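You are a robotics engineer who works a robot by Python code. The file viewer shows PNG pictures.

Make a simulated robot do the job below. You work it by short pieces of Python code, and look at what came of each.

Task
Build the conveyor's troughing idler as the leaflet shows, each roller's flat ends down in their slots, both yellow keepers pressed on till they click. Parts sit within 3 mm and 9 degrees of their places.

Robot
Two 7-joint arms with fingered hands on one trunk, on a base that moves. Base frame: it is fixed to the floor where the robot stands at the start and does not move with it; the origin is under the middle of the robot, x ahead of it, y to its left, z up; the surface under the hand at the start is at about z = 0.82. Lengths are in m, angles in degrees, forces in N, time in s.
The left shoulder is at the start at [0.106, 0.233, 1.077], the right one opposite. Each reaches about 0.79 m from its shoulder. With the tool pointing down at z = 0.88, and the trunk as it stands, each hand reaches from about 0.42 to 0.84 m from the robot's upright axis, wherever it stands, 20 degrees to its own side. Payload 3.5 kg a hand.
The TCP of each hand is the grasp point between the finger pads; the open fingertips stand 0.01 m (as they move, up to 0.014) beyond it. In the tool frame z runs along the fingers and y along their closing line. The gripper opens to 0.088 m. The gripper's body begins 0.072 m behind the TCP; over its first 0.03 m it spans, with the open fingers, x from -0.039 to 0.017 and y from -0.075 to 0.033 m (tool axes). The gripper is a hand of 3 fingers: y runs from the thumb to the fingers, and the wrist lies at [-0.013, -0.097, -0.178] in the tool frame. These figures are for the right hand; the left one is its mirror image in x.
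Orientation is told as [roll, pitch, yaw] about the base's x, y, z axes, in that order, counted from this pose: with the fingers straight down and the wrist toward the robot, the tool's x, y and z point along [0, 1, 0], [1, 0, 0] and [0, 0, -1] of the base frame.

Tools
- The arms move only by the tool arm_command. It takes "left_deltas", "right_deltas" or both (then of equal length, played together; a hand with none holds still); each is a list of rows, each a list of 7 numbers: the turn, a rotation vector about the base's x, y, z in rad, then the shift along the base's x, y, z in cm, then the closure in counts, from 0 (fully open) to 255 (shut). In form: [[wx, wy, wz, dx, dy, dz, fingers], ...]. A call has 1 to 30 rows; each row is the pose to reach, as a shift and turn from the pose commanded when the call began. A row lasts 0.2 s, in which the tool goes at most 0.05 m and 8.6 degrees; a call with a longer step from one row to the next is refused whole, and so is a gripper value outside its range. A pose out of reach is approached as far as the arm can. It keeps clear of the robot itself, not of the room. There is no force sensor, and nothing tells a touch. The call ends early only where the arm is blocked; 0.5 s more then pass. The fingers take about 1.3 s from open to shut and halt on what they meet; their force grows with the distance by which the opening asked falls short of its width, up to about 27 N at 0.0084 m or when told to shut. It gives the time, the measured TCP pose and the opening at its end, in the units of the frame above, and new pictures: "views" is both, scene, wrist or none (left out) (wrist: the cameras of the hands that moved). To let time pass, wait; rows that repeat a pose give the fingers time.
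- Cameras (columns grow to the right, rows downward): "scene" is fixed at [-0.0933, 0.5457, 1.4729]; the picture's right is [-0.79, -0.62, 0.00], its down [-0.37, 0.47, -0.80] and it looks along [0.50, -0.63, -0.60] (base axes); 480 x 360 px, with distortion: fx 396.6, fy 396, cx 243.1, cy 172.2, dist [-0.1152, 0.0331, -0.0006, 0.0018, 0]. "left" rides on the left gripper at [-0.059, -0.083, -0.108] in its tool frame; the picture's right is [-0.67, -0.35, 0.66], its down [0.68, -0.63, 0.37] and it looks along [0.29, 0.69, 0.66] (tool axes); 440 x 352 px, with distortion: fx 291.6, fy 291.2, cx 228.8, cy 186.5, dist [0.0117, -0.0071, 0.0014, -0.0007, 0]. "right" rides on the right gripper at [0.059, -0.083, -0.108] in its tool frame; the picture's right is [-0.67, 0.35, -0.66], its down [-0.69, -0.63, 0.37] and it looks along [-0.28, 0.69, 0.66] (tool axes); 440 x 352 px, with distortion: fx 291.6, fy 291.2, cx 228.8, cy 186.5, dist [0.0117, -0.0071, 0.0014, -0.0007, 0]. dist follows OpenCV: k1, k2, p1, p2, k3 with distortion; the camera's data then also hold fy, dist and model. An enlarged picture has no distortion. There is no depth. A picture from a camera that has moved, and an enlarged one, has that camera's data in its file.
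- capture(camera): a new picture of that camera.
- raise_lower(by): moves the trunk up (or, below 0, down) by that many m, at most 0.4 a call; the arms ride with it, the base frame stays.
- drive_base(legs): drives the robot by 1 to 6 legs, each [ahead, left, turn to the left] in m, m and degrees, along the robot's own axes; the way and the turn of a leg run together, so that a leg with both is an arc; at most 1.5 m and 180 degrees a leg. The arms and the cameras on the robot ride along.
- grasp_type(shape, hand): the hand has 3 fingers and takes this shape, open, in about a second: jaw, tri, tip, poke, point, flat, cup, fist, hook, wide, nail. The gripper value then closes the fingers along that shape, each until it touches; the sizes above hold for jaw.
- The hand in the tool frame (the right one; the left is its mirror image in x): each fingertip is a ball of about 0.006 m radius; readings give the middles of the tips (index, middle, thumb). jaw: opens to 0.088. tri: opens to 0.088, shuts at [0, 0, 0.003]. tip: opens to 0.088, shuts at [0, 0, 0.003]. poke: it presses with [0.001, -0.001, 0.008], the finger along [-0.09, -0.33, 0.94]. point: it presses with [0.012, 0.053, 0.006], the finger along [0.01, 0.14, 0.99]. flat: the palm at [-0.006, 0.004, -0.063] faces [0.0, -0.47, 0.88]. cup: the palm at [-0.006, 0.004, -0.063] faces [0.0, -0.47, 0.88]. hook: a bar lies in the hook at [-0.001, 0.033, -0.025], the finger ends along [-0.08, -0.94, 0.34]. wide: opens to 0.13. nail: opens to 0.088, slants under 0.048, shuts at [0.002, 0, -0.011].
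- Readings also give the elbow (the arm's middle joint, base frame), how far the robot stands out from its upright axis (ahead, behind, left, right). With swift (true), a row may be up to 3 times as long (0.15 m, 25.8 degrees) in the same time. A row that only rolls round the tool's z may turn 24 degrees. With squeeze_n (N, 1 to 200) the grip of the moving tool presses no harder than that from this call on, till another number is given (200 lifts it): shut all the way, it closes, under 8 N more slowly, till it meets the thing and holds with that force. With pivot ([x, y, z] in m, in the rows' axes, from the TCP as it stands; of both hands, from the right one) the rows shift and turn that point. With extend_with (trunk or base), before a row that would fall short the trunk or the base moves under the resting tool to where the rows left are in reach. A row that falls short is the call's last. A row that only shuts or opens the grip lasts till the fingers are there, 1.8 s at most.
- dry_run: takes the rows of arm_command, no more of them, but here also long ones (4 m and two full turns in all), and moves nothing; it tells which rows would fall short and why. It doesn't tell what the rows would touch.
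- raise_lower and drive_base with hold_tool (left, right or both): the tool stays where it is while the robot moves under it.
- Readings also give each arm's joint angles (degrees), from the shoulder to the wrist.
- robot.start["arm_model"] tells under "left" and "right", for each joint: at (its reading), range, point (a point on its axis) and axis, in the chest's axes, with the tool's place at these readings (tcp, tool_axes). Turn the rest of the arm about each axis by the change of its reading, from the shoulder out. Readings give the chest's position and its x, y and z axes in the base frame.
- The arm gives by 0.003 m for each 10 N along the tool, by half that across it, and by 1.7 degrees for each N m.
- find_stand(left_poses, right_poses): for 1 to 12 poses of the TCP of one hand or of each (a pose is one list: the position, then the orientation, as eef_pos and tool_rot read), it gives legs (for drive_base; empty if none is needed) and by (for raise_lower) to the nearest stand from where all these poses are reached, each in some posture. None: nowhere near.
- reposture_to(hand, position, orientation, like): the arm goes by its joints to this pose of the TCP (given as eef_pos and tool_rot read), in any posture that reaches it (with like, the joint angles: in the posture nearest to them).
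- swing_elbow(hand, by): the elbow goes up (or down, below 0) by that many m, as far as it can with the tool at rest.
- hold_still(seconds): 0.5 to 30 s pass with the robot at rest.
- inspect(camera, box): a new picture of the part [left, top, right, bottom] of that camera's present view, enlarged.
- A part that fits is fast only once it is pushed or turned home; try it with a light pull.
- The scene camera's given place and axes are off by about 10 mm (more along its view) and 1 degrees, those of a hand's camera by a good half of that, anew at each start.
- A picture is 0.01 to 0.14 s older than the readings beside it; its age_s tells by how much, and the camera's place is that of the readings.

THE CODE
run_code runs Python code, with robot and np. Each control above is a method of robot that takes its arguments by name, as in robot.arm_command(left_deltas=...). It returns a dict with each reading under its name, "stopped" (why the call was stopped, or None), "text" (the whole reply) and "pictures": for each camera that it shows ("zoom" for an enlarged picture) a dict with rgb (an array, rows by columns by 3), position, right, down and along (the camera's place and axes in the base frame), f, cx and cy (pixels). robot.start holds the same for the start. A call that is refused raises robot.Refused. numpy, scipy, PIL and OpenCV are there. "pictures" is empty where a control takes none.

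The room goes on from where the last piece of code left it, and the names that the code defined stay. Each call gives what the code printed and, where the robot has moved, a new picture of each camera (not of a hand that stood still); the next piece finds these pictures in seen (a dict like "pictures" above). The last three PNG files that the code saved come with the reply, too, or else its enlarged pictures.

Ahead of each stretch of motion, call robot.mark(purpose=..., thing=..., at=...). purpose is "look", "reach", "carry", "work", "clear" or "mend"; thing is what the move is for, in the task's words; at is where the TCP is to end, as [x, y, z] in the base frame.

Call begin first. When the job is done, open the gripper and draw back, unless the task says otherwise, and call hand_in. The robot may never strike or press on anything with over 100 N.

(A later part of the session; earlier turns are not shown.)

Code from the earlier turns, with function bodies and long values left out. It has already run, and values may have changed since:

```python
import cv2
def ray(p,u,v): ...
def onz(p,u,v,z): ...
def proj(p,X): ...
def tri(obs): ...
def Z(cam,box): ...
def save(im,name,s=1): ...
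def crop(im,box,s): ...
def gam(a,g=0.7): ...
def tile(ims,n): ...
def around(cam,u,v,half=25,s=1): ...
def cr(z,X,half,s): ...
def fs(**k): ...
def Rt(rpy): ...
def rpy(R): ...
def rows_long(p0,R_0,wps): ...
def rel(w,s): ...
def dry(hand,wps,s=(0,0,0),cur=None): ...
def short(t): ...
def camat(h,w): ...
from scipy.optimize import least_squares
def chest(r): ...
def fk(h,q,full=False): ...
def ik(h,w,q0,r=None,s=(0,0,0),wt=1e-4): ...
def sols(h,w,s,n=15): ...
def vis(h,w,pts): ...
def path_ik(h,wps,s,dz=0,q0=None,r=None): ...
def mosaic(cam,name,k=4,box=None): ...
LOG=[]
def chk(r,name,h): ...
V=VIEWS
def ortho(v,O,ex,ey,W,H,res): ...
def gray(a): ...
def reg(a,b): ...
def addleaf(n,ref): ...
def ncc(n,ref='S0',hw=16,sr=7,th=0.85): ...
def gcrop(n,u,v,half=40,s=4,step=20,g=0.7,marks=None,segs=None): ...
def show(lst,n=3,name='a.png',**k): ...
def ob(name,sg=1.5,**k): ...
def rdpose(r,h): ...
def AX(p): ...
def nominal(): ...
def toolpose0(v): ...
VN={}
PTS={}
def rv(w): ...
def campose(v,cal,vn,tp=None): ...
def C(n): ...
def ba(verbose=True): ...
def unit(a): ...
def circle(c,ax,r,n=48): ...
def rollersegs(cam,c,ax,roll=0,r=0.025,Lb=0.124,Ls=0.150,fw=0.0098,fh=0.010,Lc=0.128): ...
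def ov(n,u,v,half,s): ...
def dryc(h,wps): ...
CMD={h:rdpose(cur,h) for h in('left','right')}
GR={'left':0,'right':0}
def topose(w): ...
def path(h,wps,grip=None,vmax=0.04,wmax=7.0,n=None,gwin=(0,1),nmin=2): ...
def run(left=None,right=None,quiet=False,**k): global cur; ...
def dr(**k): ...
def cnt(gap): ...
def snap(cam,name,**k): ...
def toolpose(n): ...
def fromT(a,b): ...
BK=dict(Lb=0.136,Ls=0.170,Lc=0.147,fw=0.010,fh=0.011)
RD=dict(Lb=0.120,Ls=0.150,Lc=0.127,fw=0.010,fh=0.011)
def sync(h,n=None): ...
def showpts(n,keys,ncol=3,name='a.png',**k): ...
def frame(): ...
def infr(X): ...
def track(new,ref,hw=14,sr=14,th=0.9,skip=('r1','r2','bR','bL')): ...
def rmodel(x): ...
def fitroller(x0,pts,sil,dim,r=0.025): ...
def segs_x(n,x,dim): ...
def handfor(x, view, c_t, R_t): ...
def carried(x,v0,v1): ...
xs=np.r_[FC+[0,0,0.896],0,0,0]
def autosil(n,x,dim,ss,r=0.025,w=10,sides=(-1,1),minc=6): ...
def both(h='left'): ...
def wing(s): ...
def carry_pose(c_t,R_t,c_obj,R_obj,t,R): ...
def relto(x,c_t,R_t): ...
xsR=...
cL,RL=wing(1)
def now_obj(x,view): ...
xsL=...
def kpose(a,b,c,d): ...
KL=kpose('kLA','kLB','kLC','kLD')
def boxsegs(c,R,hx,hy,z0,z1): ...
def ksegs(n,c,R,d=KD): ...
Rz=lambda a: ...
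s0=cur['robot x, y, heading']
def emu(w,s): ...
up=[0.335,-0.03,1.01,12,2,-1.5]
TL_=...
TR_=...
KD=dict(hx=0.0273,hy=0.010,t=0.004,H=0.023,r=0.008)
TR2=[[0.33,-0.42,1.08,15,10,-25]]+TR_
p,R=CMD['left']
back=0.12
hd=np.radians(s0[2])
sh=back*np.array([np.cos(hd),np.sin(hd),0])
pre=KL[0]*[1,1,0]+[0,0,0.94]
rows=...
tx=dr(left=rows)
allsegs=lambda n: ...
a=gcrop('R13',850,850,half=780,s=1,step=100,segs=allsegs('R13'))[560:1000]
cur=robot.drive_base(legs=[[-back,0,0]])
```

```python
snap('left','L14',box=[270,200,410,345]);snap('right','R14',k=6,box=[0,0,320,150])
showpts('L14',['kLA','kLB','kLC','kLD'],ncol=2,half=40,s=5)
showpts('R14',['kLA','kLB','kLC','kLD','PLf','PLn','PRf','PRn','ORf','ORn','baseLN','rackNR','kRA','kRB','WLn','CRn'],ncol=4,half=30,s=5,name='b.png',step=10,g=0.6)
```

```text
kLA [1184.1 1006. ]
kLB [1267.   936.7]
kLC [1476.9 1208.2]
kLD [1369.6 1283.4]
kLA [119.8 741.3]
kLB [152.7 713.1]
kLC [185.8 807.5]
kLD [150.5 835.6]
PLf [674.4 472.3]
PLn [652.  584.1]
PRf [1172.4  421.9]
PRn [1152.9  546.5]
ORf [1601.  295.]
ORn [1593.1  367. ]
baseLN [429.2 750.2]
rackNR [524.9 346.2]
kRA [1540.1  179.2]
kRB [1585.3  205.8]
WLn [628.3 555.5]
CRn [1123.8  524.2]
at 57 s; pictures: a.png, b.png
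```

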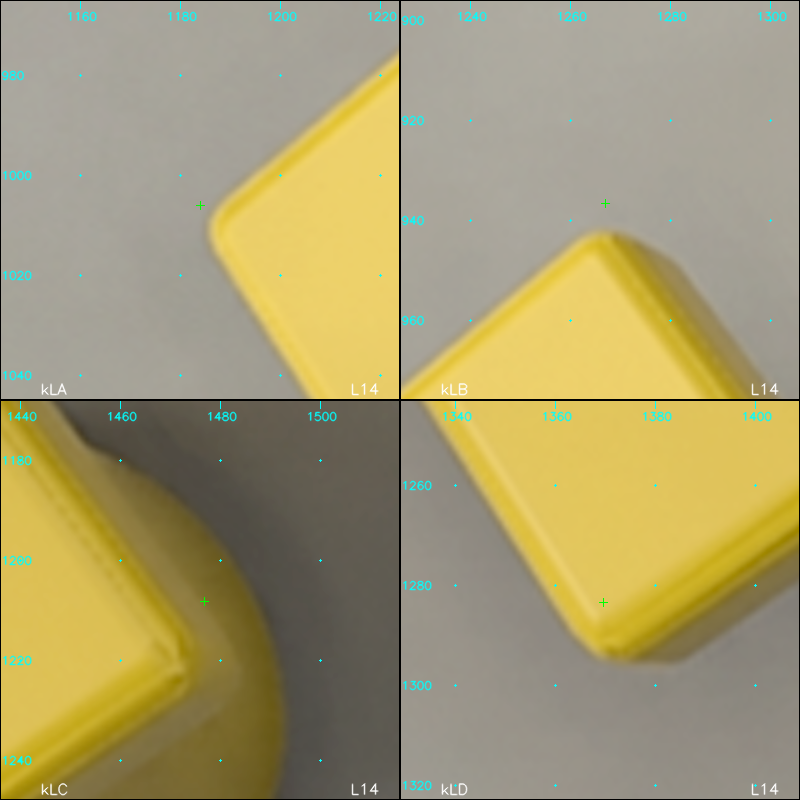

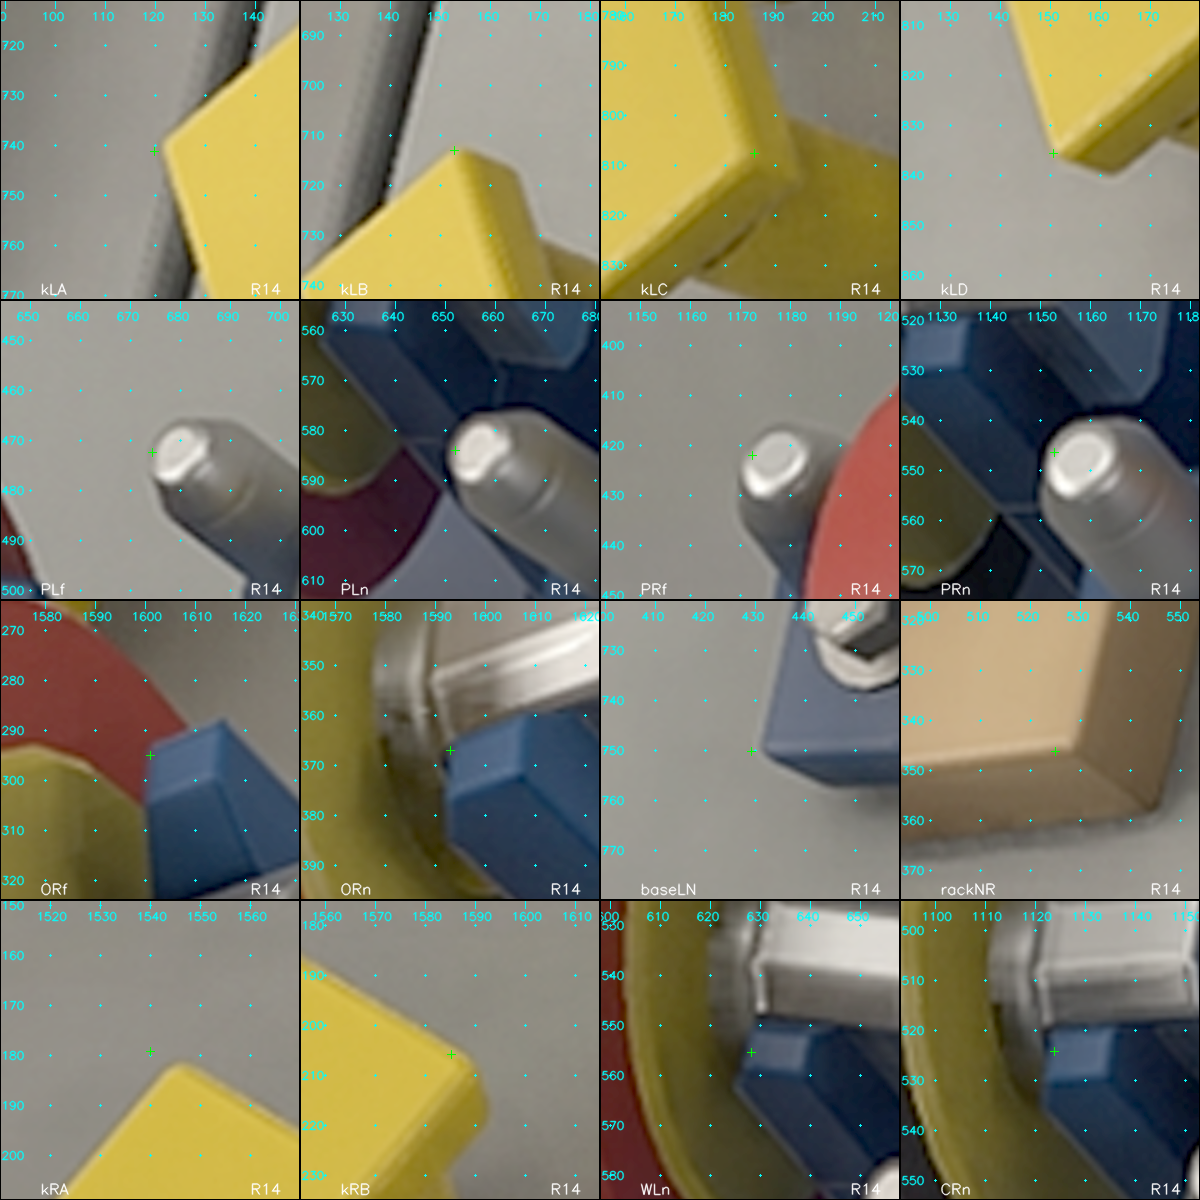

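```python
ob('kLA',sg=2,L14=(1186,1010),R14=(122,740));ob('kLB',sg=2,L14=(1266,942.5),R14=(153.5,712.5));ob('kLC',sg=2,L14=(1473,1222.5),R14=(186.5,806.5));ob('kLD',sg=2,L14=(1371,1293.5),R14=(151.5,835.5))
ob('PLf',R14=(680,472));ob('PLn',R14=(657.5,584));ob('PRf',R14=(1177.5,423));ob('PRn',R14=(1158.5,548));ob('ORf',R14=(1607.5,296));ob('ORn',R14=(1600,368.5));ob('baseLN',R14=(431.5,750));ob('rackNR',R14=(528.5,345.5));ob('kRA',R14=(1546,181.5));ob('kRB',R14=(1589.5,207.5));ob('WLn',R14=(633.5,555.5));ob('CRn',R14=(1129,525))
ba(False);print({n:((VN[n][:3]*1e3).round(1),np.degrees(VN[n][3:]).round(2)) for n in('L14','R14')})
FC,FA=frame();yawF=np.degrees(np.arctan2(FA[1,0],FA[0,0]))
KL=kpose('kLA','kLB','kLC','kLD');KR=kpose('kRA','kRB','kRC','kRD');print(KL,KR)
sync('left','L14');sync('right','R14');print(CMD['left'][0])
gk=KL[0]-0.0015*Rz(KL[1])[:,1];gk[2]=KL[0][2]-0.0005
rows=path('left',[[gk[0],gk[1],0.88,0,0,KL[1]],[*gk,0,0,KL[1]]],vmax=0.025);rows+=[rows[-1]]*2
tx=dr(left=rows);print(len(rows),tx)
if 'every row' in tx:
    run(rows);print(both()[0],gk)
```

```text
scene [12.1 -1.   6.9] [-0.04  0.68 -0.12] sd [1.4 1.7 0.9] [0.1  0.08 0.06]
left [8.  9.9 9.9] [-0.25  0.63  0.28] sd [0.4 0.5 0.5] [0.09 0.08 0.07]
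right [ 1.8 -1.1  1.6] [ 0.15  0.56 -0.15] sd [0.5 0.6 0.5] [0.06 0.07 0.06]
{'L14': (array([0.6, 0. , 0. ]), array([ 0.  , -0.02,  0.01])), 'R14': (array([0.1, 0.9, 0.3]), array([-0.01, -0.05,  0.07]))}
(array([0.2734, 0.2352, 0.8434]), np.float64(36.01087954093625), np.float64(0.054805288197465094), np.float64(0.019886086456002962)) (array([ 0.4196, -0.3461,  0.8437]), np.float64(-39.06492277275405), np.float64(0.054646879986856946), np.float64(0.01993787203923941))
[0.2759 0.2356 0.9399]
8 every row is in reach
left fingertips at the last pose, as now bent (base frame): [[0.312, 0.255, 0.839], [0.304, 0.266, 0.839], [0.238, 0.208, 0.84]]
left pos [0.2728 0.2341 0.8416] rot [-0.1, -0.2, 35.8] gap 0.0759 meas-cmd mm [-1.5  0.1 -1.3] deg [ 0.04 -0.22 -0.21] q [83.3, 102.7, -86.2, 137.9, 75.2, -91.0, 138.3]
time 58.7 stopped None
[0.2737 0.2345 0.8423] [0.2743 0.234  0.8429]
at 59 s; pictures: scene, left
```

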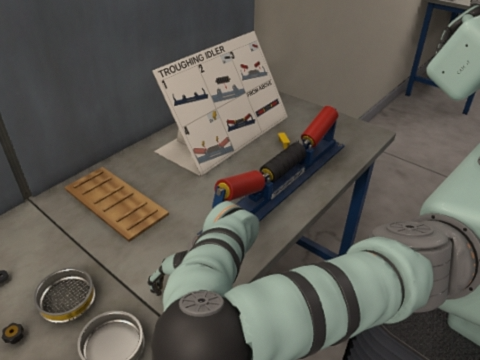

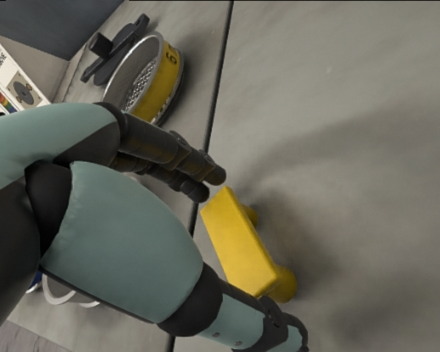

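```python
rows=[[0,0,0,0,0,0.08,cnt(0.068)],[0,0,0,0,0,0.15,cnt(0.062)],[0,0,0,0,0,0.15,255]]
run(rows,squeeze_n=20);print(cur['left_fingertips'])
snap('left','L15',box=[170,150,330,340]);snap('right','R15',k=6,box=[0,90,70,150])
save(gcrop('L15',1000,980,half=330,s=1.6,step=50,segs=ksegs('L15',KL[0],Rz(KL[1]))),'a.png');save(gcrop('R15',160,760,half=150,s=3,step=50,segs=ksegs('R15',KL[0],Rz(KL[1]))),'b.png')
```

```text
left pos [0.2748 0.2347 0.8446] rot [0.0, -0.2, 35.8] gap 0.058 meas-cmd mm [0.5 0.7 0.2] deg [ 0.12 -0.16 -0.21] q [83.5, 102.8, -86.0, 137.8, 75.6, -91.0, 137.9]
time 60.8 stopped None
[[-0.0046, 0.0322, 0.0042], [0.0087, 0.0342, 0.0043], [-0.0001, -0.0356, 0.0039]]
at 61 s; pictures: scene, left, a.png, b.png
```

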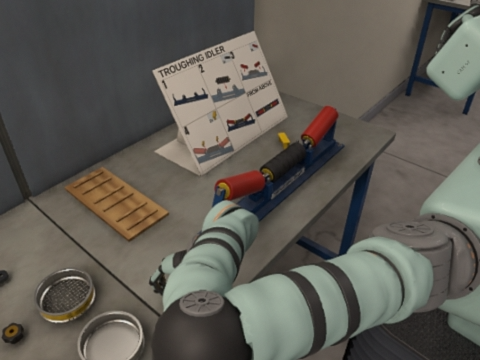

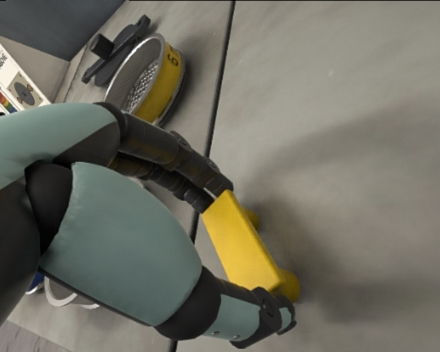

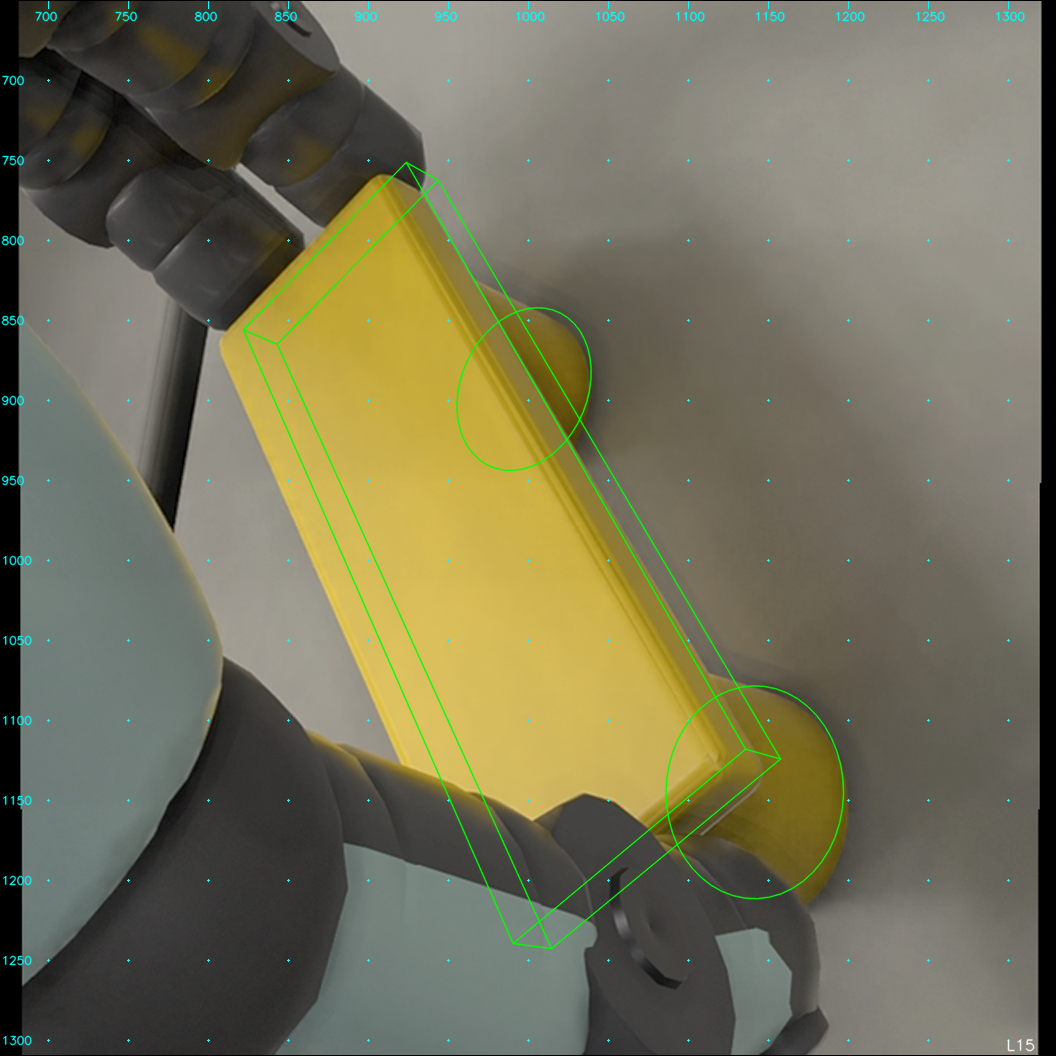

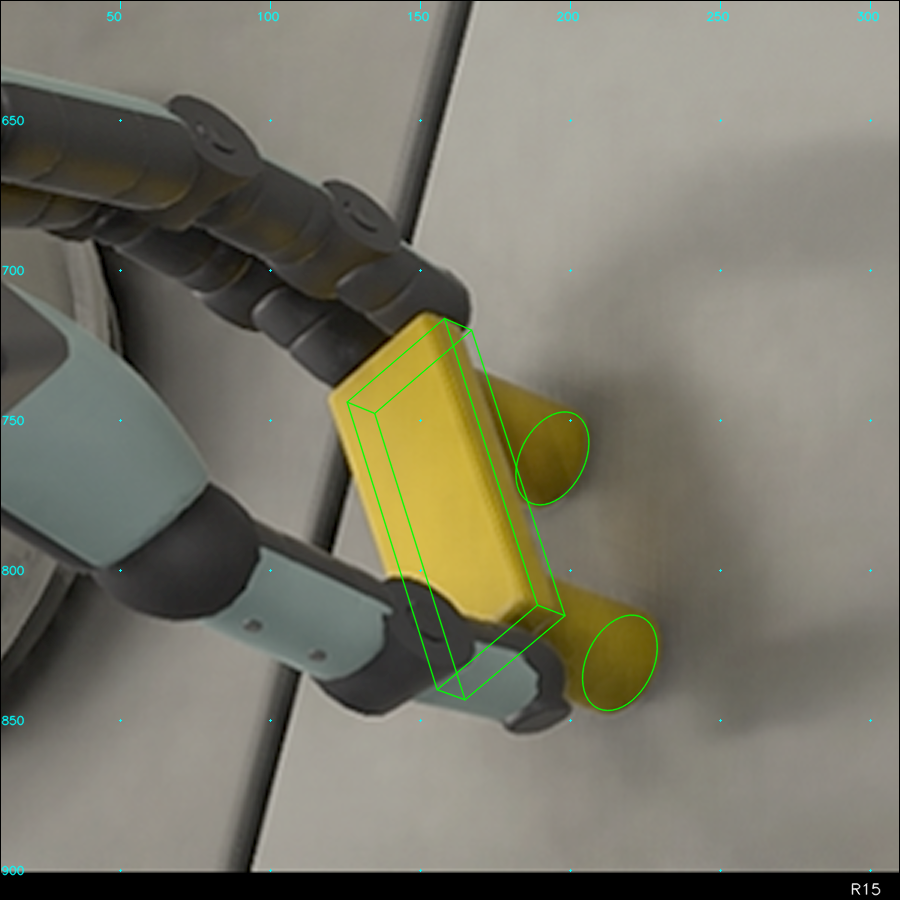

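```python
PL=(PTS['PLf']+PTS['PLn'])/2;PR=(PTS['PRf']+PTS['PRn'])/2
p,R=CMD['left']
hv=PL*[1,1,0]-0.004*FA[:,1]+[0,0,0.952]
rows=path('left',[[p[0],p[1],0.885,0,0,KL[1]],[0.285,0.19,0.99,0,0,28],[0.305,0.06,1.03,0,0,12],[0.316,-0.07,1.0,0,0,yawF],[*hv,0,0,yawF]],vmax=0.04);rows+=[rows[-1]]*2
tx=dr(left=rows);print(len(rows),tx)
if 'every row' in tx:
    robot.mark(purpose='carry',thing='left yellow keeper',at=[float(PL[0]),float(PL[1]),0.917])
    run(rows);print(cur['left_fingertips'])
    snap('left','L16',box=[170,130,400,352]);snap('right','R16',k=6,box=[60,30,160,130]);snap('scene','S16',k=6,box=[225,140,305,205])
    save(gcrop('L16',1130,970,half=440,s=1.3,step=50),'a.png');save(gcrop('R16',630,500,half=220,s=2.5,step=50),'b.png');save(gcrop('S16',1760,1200,half=170,s=2.5,step=50),'c.png')
```

```text
19 every row is in reach
left fingertips at the last pose, as now bent (base frame): [[0.348, -0.094, 0.948], [0.35, -0.08, 0.948], [0.281, -0.087, 0.949]]
left pos [ 0.316  -0.088   0.9518] rot [0.0, 0.0, -1.6] gap 0.0495 meas-cmd mm [-0.4 -0.2 -0.2] deg [-0.   -0.    0.14] q [107.6, 53.4, -75.6, 117.4, 99.6, -108.7, 129.8]
time 64.8 stopped None
[[-0.0052, 0.03, 0.0033], [0.0094, 0.0314, 0.0035], [-0.0002, -0.0321, 0.0036]]
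at 65 s; pictures: scene, left, a.png, b.png, c.png
```

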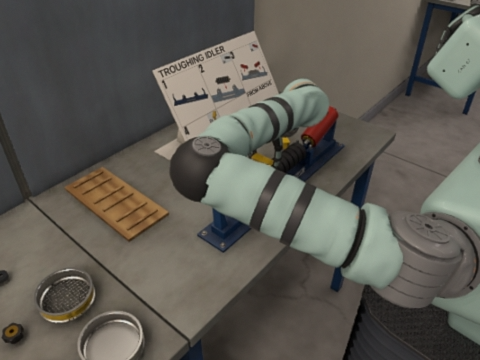

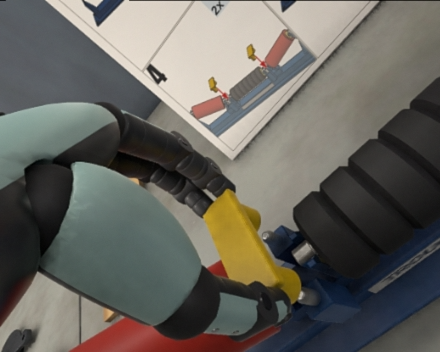

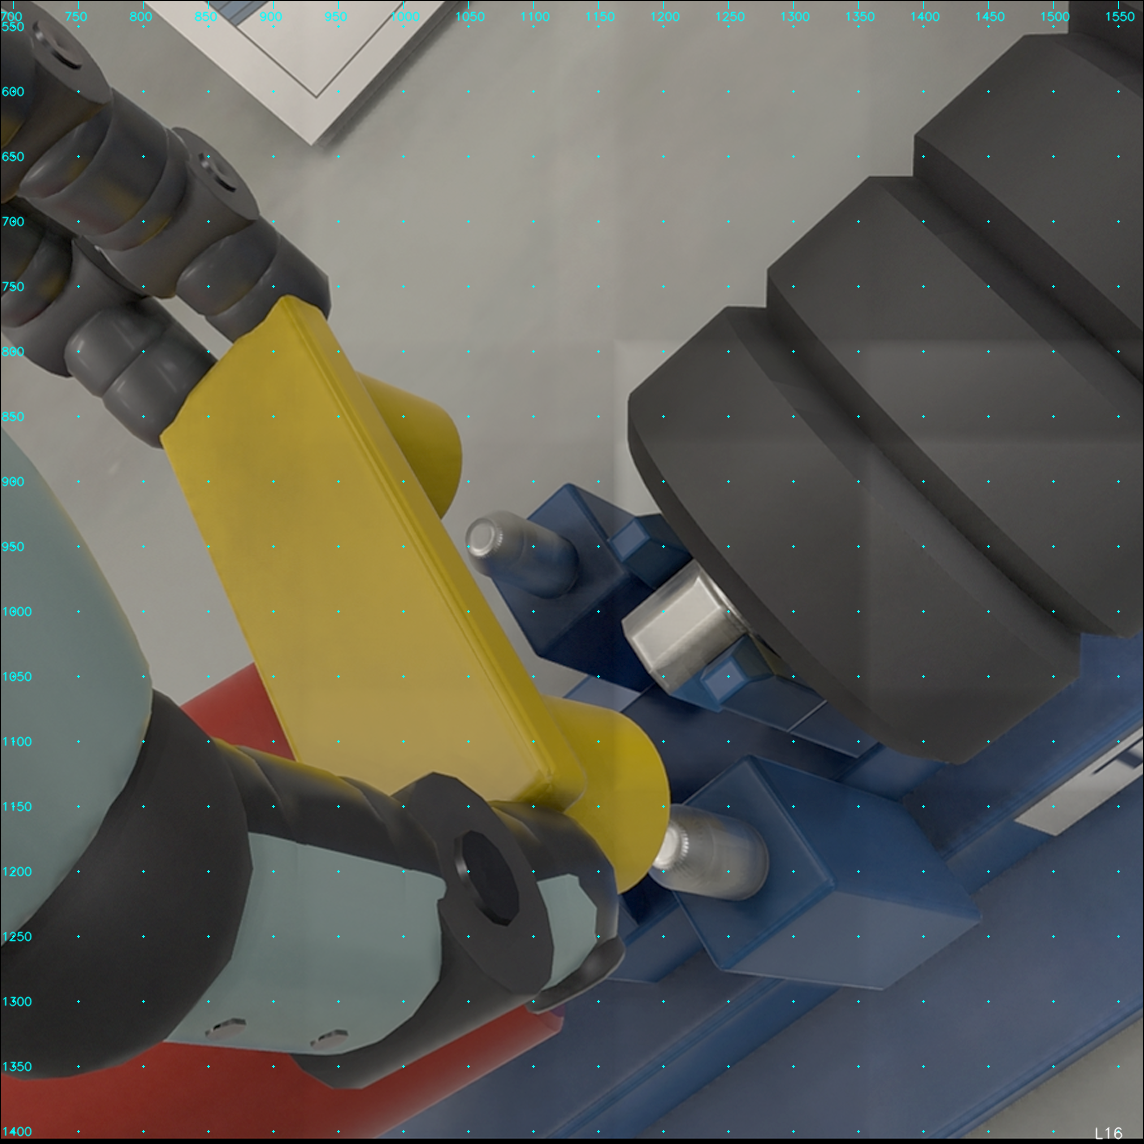

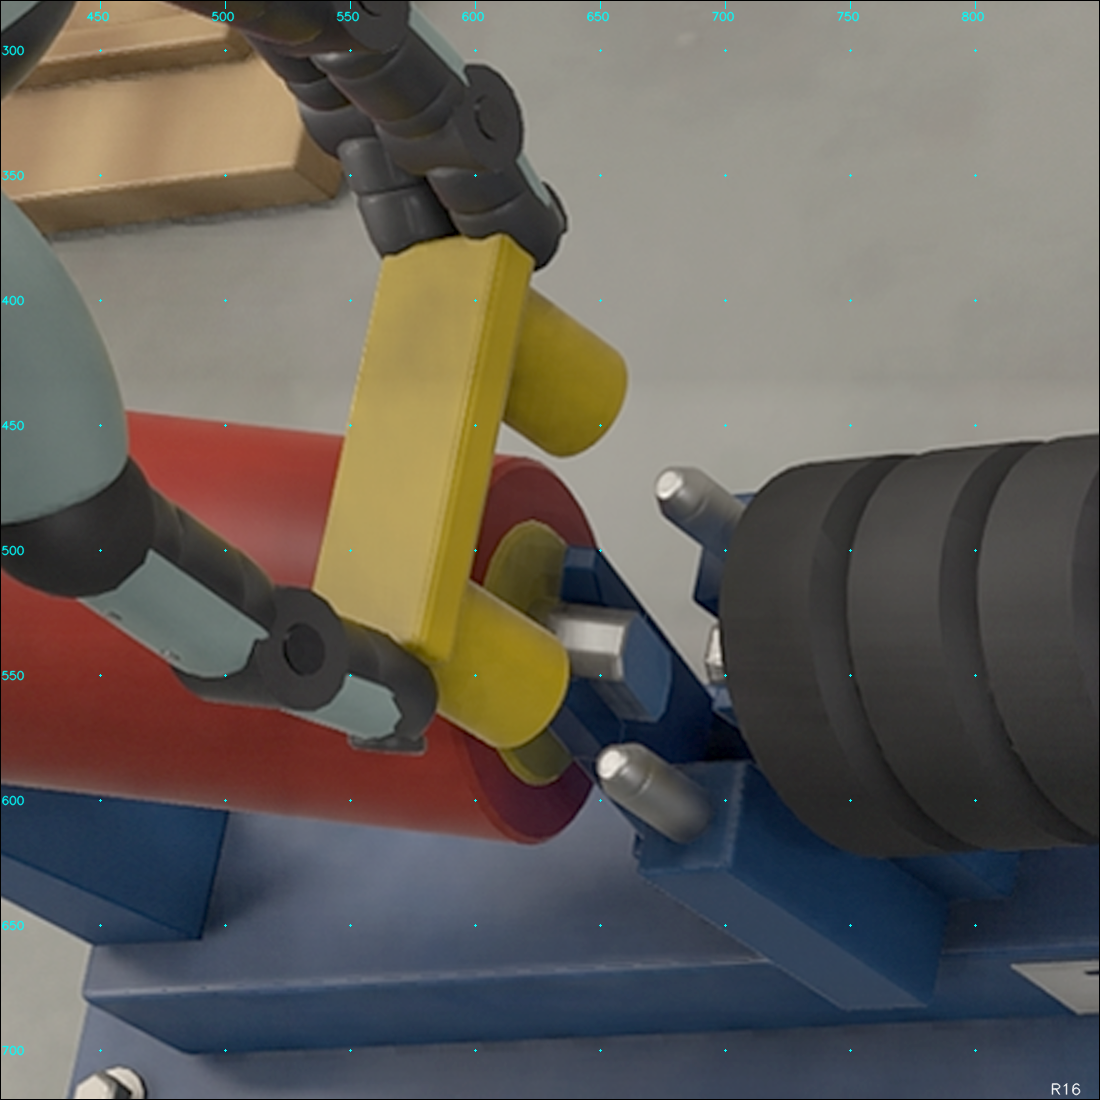

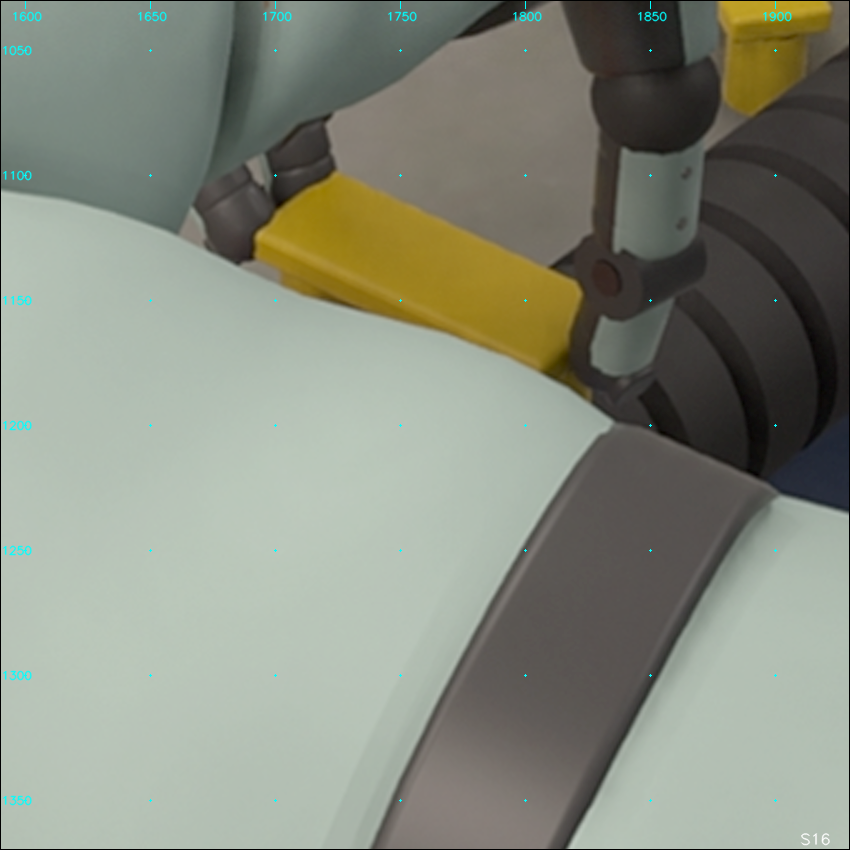

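```python
from scipy.spatial import ConvexHull
def yellowness(a):
    a=a.astype(np.float32);return (np.minimum(a[...,0],a[...,1]*1.15)-a[...,2])/(a[...,0]+a[...,1]+a[...,2]+30)
sph=np.array([unit(v) for v in np.array(np.meshgrid([0,.5,1],[0,.5,1],[0,.5,1])).reshape(3,-1).T if v.any()])
def kparts(c,R,d):
    b=d.get('b',0.0007);P=[]
    for sx in(-1,1):
        for sy in(-1,1):
            for sz in(-1,1):
                P.append(np.array([sx*(d['hx']-b),sy*(d['hy']-b),-d['t']/2+sz*(d['t']/2-b)])+b*sph*[sx,sy,sz])
    out=[np.vstack(P)];t=np.linspace(0,2*np.pi,48,endpoint=False);cc=np.c_[np.cos(t),np.sin(t),0*t]
    for s in(-1,1): out.append(np.vstack([cc*d['r']+[s*0.02,0,-d['t']],cc*d['r']+[s*0.02,0,-d['H']+0.0005],cc*(d['r']-0.0005)+[s*0.02,0,-d['H']]]))
    return [c+p@R.T for p in out]
def pinhole(cam,X):
    X=X-cam['position'];z=X@cam['along'];return np.c_[cam['f']*(X@cam['right'])/z+cam['cx'],cam['f']*(X@cam['down'])/z+cam['cy']]
def sdist(cam,parts,q):
    D=[]
    for P in parts:
        e=ConvexHull(pinhole(cam,P)).equations;D.append((q@e[:,:2].T+e[:,2]).max(1))
    return np.min(D,0)
def kcontour(n,c,R,d,tol=14,step=5,fing=True):
    cam=C(n);parts=kparts(c,R,d);uv=pinhole(cam,np.vstack(parts));l,t=np.maximum(uv.min(0).astype(int)-40,0);r,b=uv.max(0).astype(int)+40
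    im=cv2.GaussianBlur(V[n]['rgb'][t:b,l:r],(0,0),0.7);Y=yellowness(im);m=(Y>0.17).astype(np.uint8)
    cs,_=cv2.findContours(m,cv2.RETR_EXTERNAL,cv2.CHAIN_APPROX_NONE);q=max(cs,key=cv2.contourArea)[:,0].astype(np.float32)
    tg=np.roll(q,-4,0)-np.roll(q,4,0);tg/=np.linalg.norm(tg,axis=1)[:,None]+1e-9;nn=np.c_[-tg[:,1],tg[:,0]]
    q=q[::step];nn=nn[::step];g=np.arange(-5,5.01,0.25);P=(q[:,None]+g[None,:,None]*nn[:,None]).astype(np.float32)
    pr=cv2.remap(im.astype(np.float32),P[...,0],P[...,1],cv2.INTER_LINEAR)
    ch=pr[...,0]-pr[...,2];gr=np.abs(ch[:,4:]-ch[:,:-4]);i=gr.argmax(1);q=q+g[i+2][:,None]*nn
    yy=yellowness(pr);out=np.where((yy[:,0]<yy[:,-1])[:,None],pr[:,0],pr[:,-1])
    dark=(out.max(1)<85)&(np.ptp(out,axis=1)<22)
    q=q+[l,t];ok=np.abs(sdist(cam,parts,q))<tol
    if fing: ok&=~dark
    return q[ok]
def kfit(views,x0,d,fitdim=False,upright=False,iters=3,tol=20):
    x=np.array(x0,float);keys=['hx','hy','t','H','r'];d=dict(d)
    for it in range(iters):
        c,R=rmodel(x);Q={n:kcontour(n,c,R,d,tol=tol/(1+it*1.5)*(C(n)['f']/np.linalg.norm(C(n)['position']-c))/8000+2) for n in views};cams={n:C(n) for n in views}
        def res(y):
            dd=dict(d)
            if fitdim: dd.update(zip(keys,y[6:]))
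            c,R=rmodel(y[:6]);parts=kparts(c,R,dd)
            o=[sdist(cams[n],parts,Q[n])*np.linalg.norm(cams[n]['position']-c)/cams[n]['f']*1e3 for n in views]
            if upright: o.append(y[3:5]*1e3)
            return np.concatenate(o)
        y0=np.r_[x,[d[k] for k in keys]] if fitdim else x
        s=least_squares(res,y0,loss='cauchy',f_scale=0.2,x_scale=[1e-3]*3+[0.03]*3+[1e-3]*(len(y0)-6),diff_step=None,max_nfev=30)
        x=s.x[:6]
        if fitdim: d.update(zip(keys,s.x[6:]))
    print('n',{n:len(Q[n]) for n in Q},'med res',np.median(np.abs(s.fun)).round(3),'centre',infr(x[:3]),'rot',np.degrees(x[3:]).round(2),{k:round(float(v)*1e3,2) for k,v in d.items()} if fitdim else '')
    return x,d,Q
def kview(n,x,d,Q=None,s=None,size=560,g=0.7):
    c,R=rmodel(x);cam=C(n);S=[]
    for P in kparts(c,R,d):
        uv=pinhole(cam,P);h=ConvexHull(uv).vertices;S.append(uv[np.r_[h,h[0]]])
    uv=np.vstack(S);m=(uv.min(0)+uv.max(0))/2;half=int(np.ptp(uv,axis=0).max()*0.75)
    return gcrop(n,*m,half=half,s=size/2/half,step=50,segs=S,marks=None if Q is None else Q[n][::3],g=g)
xk=np.r_[KL[0],0,0,np.radians(KL[1]-yawF)]
xk,KD2,Q=kfit(['R2','R14','L14','S1'],xk,KD,fitdim=True,upright=True)
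xr=np.r_[KR[0],0,0,np.radians(KR[1]-yawF)]
xr,KD3,Q2=kfit(['R2','S2','R1','L4'],xr,KD,fitdim=True,upright=True)
save(tile([kview(n,xk,KD2,size=400) for n in Q]+[kview(n,xr,KD3,size=400) for n in Q2],4),'a.png')
track('R16','R14');showpts('L16',['PLf','PLn','CLf','CLn'],ncol=4,half=35,s=5,name='b.png',g=0.6)
```

```text
n {'R2': 55, 'R14': 47, 'L14': 99, 'S1': 39} med res 0.1 centre [-53.1 409.6 844.5] rot [ 0.    0.   37.43] {'hx': 27.61, 'hy': 9.89, 't': 5.86, 'H': 24.61, 'r': 7.86}
n {'R2': 37, 'S2': 20, 'R1': 12, 'L4': 33} med res 0.073 centre [ 110.7 -166.9  844.4] rot [  0.     0.   -37.28] {'hx': 27.71, 'hy': 10.4, 't': 4.9, 'H': 207.83, 'r': 7.89}
tracked 3
PLf [1056.7  944.9]
PLn [1195.7 1181.5]
CLf [1170.   947.3]
CLn [1243.  1055.7]
at 65 s; pictures: a.png, b.png
```

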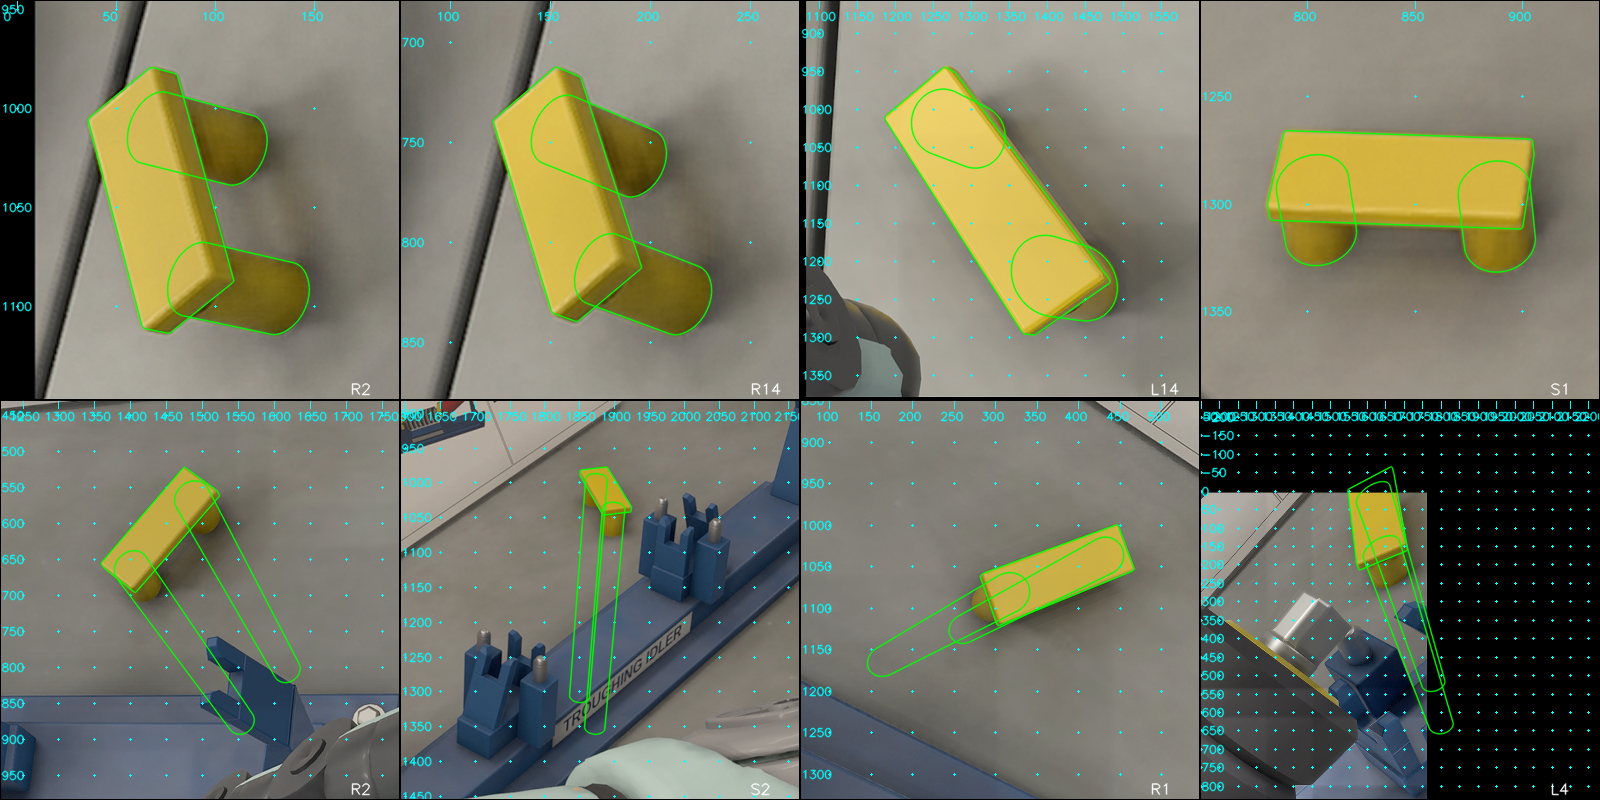

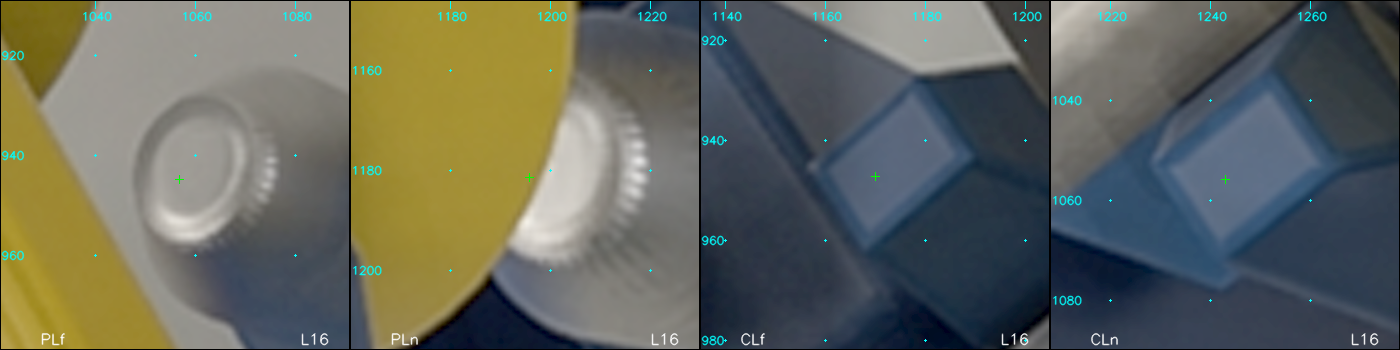

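```python
KD=dict(hx=0.0276,hy=0.010,t=0.0056,H=0.0245,r=0.00787)
ob('PLf',L16=(1060,942));ob('PLn',L16=(1199.5,1179.5),sg=2.5);ob('CLf',L16=(1174,944.5));ob('CLn',L16=(1247.5,1052.5));ob('PLf',R16=(677.5,473.5));ob('PLn',R16=(654.5,585.5))
ba(False);print({n:((VN[n][:3]*1e3).round(1),np.degrees(VN[n][3:]).round(2)) for n in('L16','R16')})
FC,FA=frame();yawF=np.degrees(np.arctan2(FA[1,0],FA[0,0]));PL=(PTS['PLf']+PTS['PLn'])/2;PR=(PTS['PRf']+PTS['PRn'])/2
for k_ in('PLf','PLn','PRf','PRn'):print(k_,infr(PTS[k_]))
t,R=toolpose('L16')
xk16,_,Q=kfit(['L16','R16','S16'],np.r_[t+[0,0.003,0.001],np.radians(-5),0,0],KD,tol=40,iters=4)
save(tile([kview(n,xk16,KD,Q) for n in Q],3),'a.png')
c,R=rmodel(xk16);print('socket mouths',[infr(c+R@[s*0.02,0,-KD['H']]) for s in(1,-1)],'tcp',infr(t))
```

```text
scene [12.3 -1.1  6.9] [-0.05  0.67 -0.13] sd [1.3 1.7 0.9] [0.1  0.08 0.06]
left [8.1 9.8 9.8] [-0.26  0.63  0.28] sd [0.4 0.4 0.5] [0.09 0.08 0.07]
right [ 1.8 -1.   1.5] [ 0.15  0.56 -0.16] sd [0.5 0.6 0.5] [0.06 0.07 0.06]
{'L16': (array([0. , 0.5, 0.1]), array([ 0.01, -0.  ,  0.  ])), 'R16': (array([-0.2,  0.2,  0.1]), array([0.02, 0.02, 0.06]))}
PLf [ 20.   91.9 908.3]
PLn [-20.1  92.  908.1]
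PRf [ 20.5 -91.9 907.6]
PRn [-20.  -92.2 908.5]
n {'L16': 128, 'R16': 73, 'S16': 21} med res 0.102 centre [ -1.   89.3 952.6] rot [-3.34 -0.27  0.11] 
socket mouths [array([ 19.1,  87.9, 928.2]), array([-20.9,  87.8, 928. ])] tcp [ -0.   87.5 951.8]
at 65 s; pictures: a.png
```

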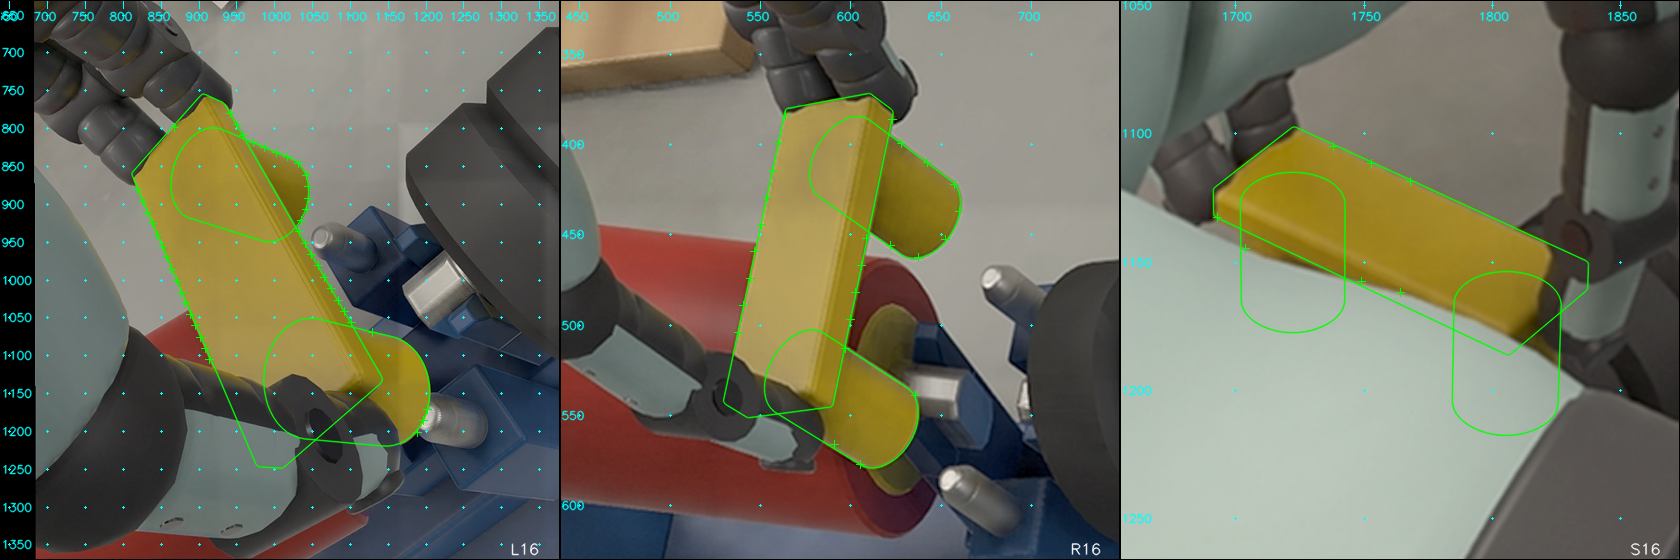

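```python
sync('left','L16')
kc=lambda s,z:FC+FA@[0,s*0.092,z]
w1=handfor(xk16,'L16',kc(1,0.9355),FA)
rows=path('left',[w1],vmax=0.007,wmax=2);rows+=[rows[-1]]*2
run(rows)
snap('left','L17',box=[190,170,370,340]);snap('right','R17',k=6,box=[85,55,150,115]);track('R17','R16')
xx=carried(xk16,'L16','L17');print(infr(xx[:3]),np.degrees(xx[3:]))
save(tile([kview(n,xx,KD,size=700) for n in('L17','R17')],2),'a.png')
showpts('L17',['PLf','PLn','CLf','CLn'],ncol=4,half=35,s=5,name='b.png',g=0.6)
```

```text
left pos [ 0.3179 -0.0852  0.9353] rot [3.3, 0.5, -2.1] gap 0.0495 meas-cmd mm [0.4 0.4 0.7] deg [-0.03  0.26 -0.4 ] q [107.1, 51.7, -77.7, 116.4, 99.0, -109.9, 129.2]
time 66.1 stopped None
tracked 0
[  0.   91.8 935.8] [-0.0981  0.209  -0.3825]
PLf [1012.7  898.9]
PLn [1160.  1148.2]
CLf [1131.9  895.6]
CLn [1210.  1008.9]
at 66 s; pictures: scene, left, a.png, b.png
```

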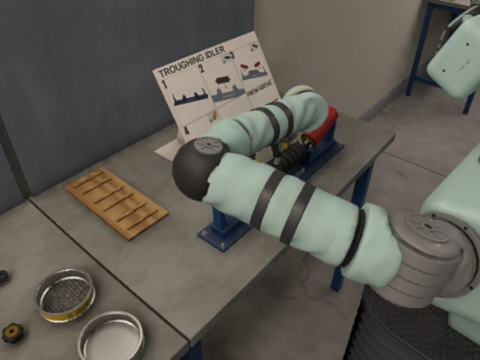

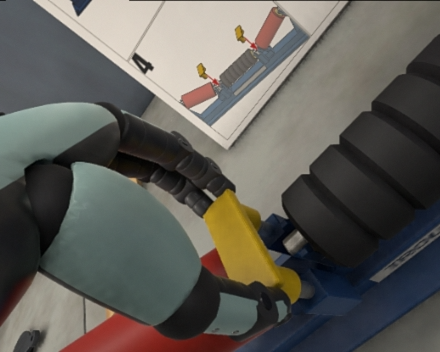

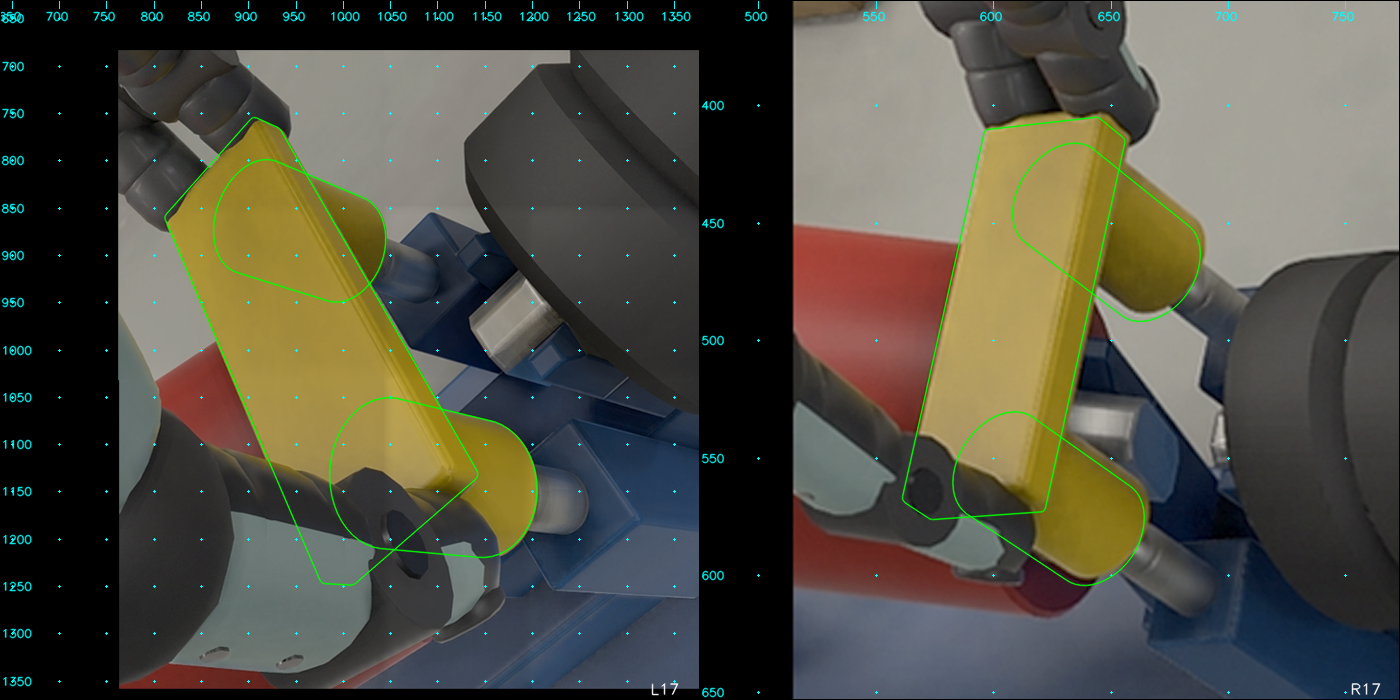

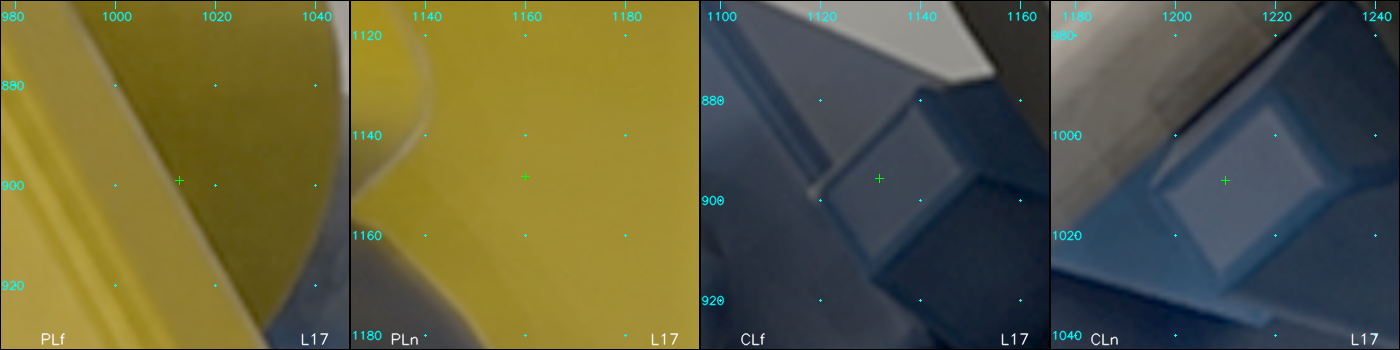

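```python
ob('CLf',L17=(1135.5,896));ob('CLn',L17=(1214.5,1010))
p,R=CMD['left']
robot.mark(purpose='work',thing='left yellow keeper',at=[float(PL[0]),float(PL[1]),0.916])
rows=path('left',[(p+[0,0.0003,-0.0205],R)],vmax=0.005);rows+=[rows[-1]]
run(rows);print(cur['left_fingertips'])
snap('left','L18',box=[190,170,370,340]);snap('right','R18',k=6,box=[85,55,150,115])
xsK=np.r_[kc(1,0.917),0,0,0]
xx=carried(xk16,'L16','L18');print(infr(xx[:3]),np.degrees(xx[3:]))
xf,_,Q=kfit(['L18','R18'],xx,KD,tol=30,iters=4)
save(tile([kview(n,xsK,KD,size=700) for n in('L18','R18')],2),'a.png')
```

```text
left pos [ 0.3183 -0.086   0.9178] rot [3.2, 0.3, -2.1] gap 0.0493 meas-cmd mm [ 0.8 -0.7  3.7] deg [-0.14  0.06 -0.4 ] q [104.8, 51.1, -78.7, 116.8, 95.6, -108.8, 129.8]
time 67.7 stopped None
[[-0.0052, 0.03, 0.0033], [0.0097, 0.0294, 0.0033], [-0.0002, -0.0321, 0.0036]]
[  0.3  91.7 917.4] [-0.1595  0.0091 -0.3692]
n {'L18': 73, 'R18': 28} med res 0.082 centre [ -0.2  91.6 917.3] rot [ 0.89 -1.61 -0.76]
at 68 s; pictures: scene, left, a.png
```

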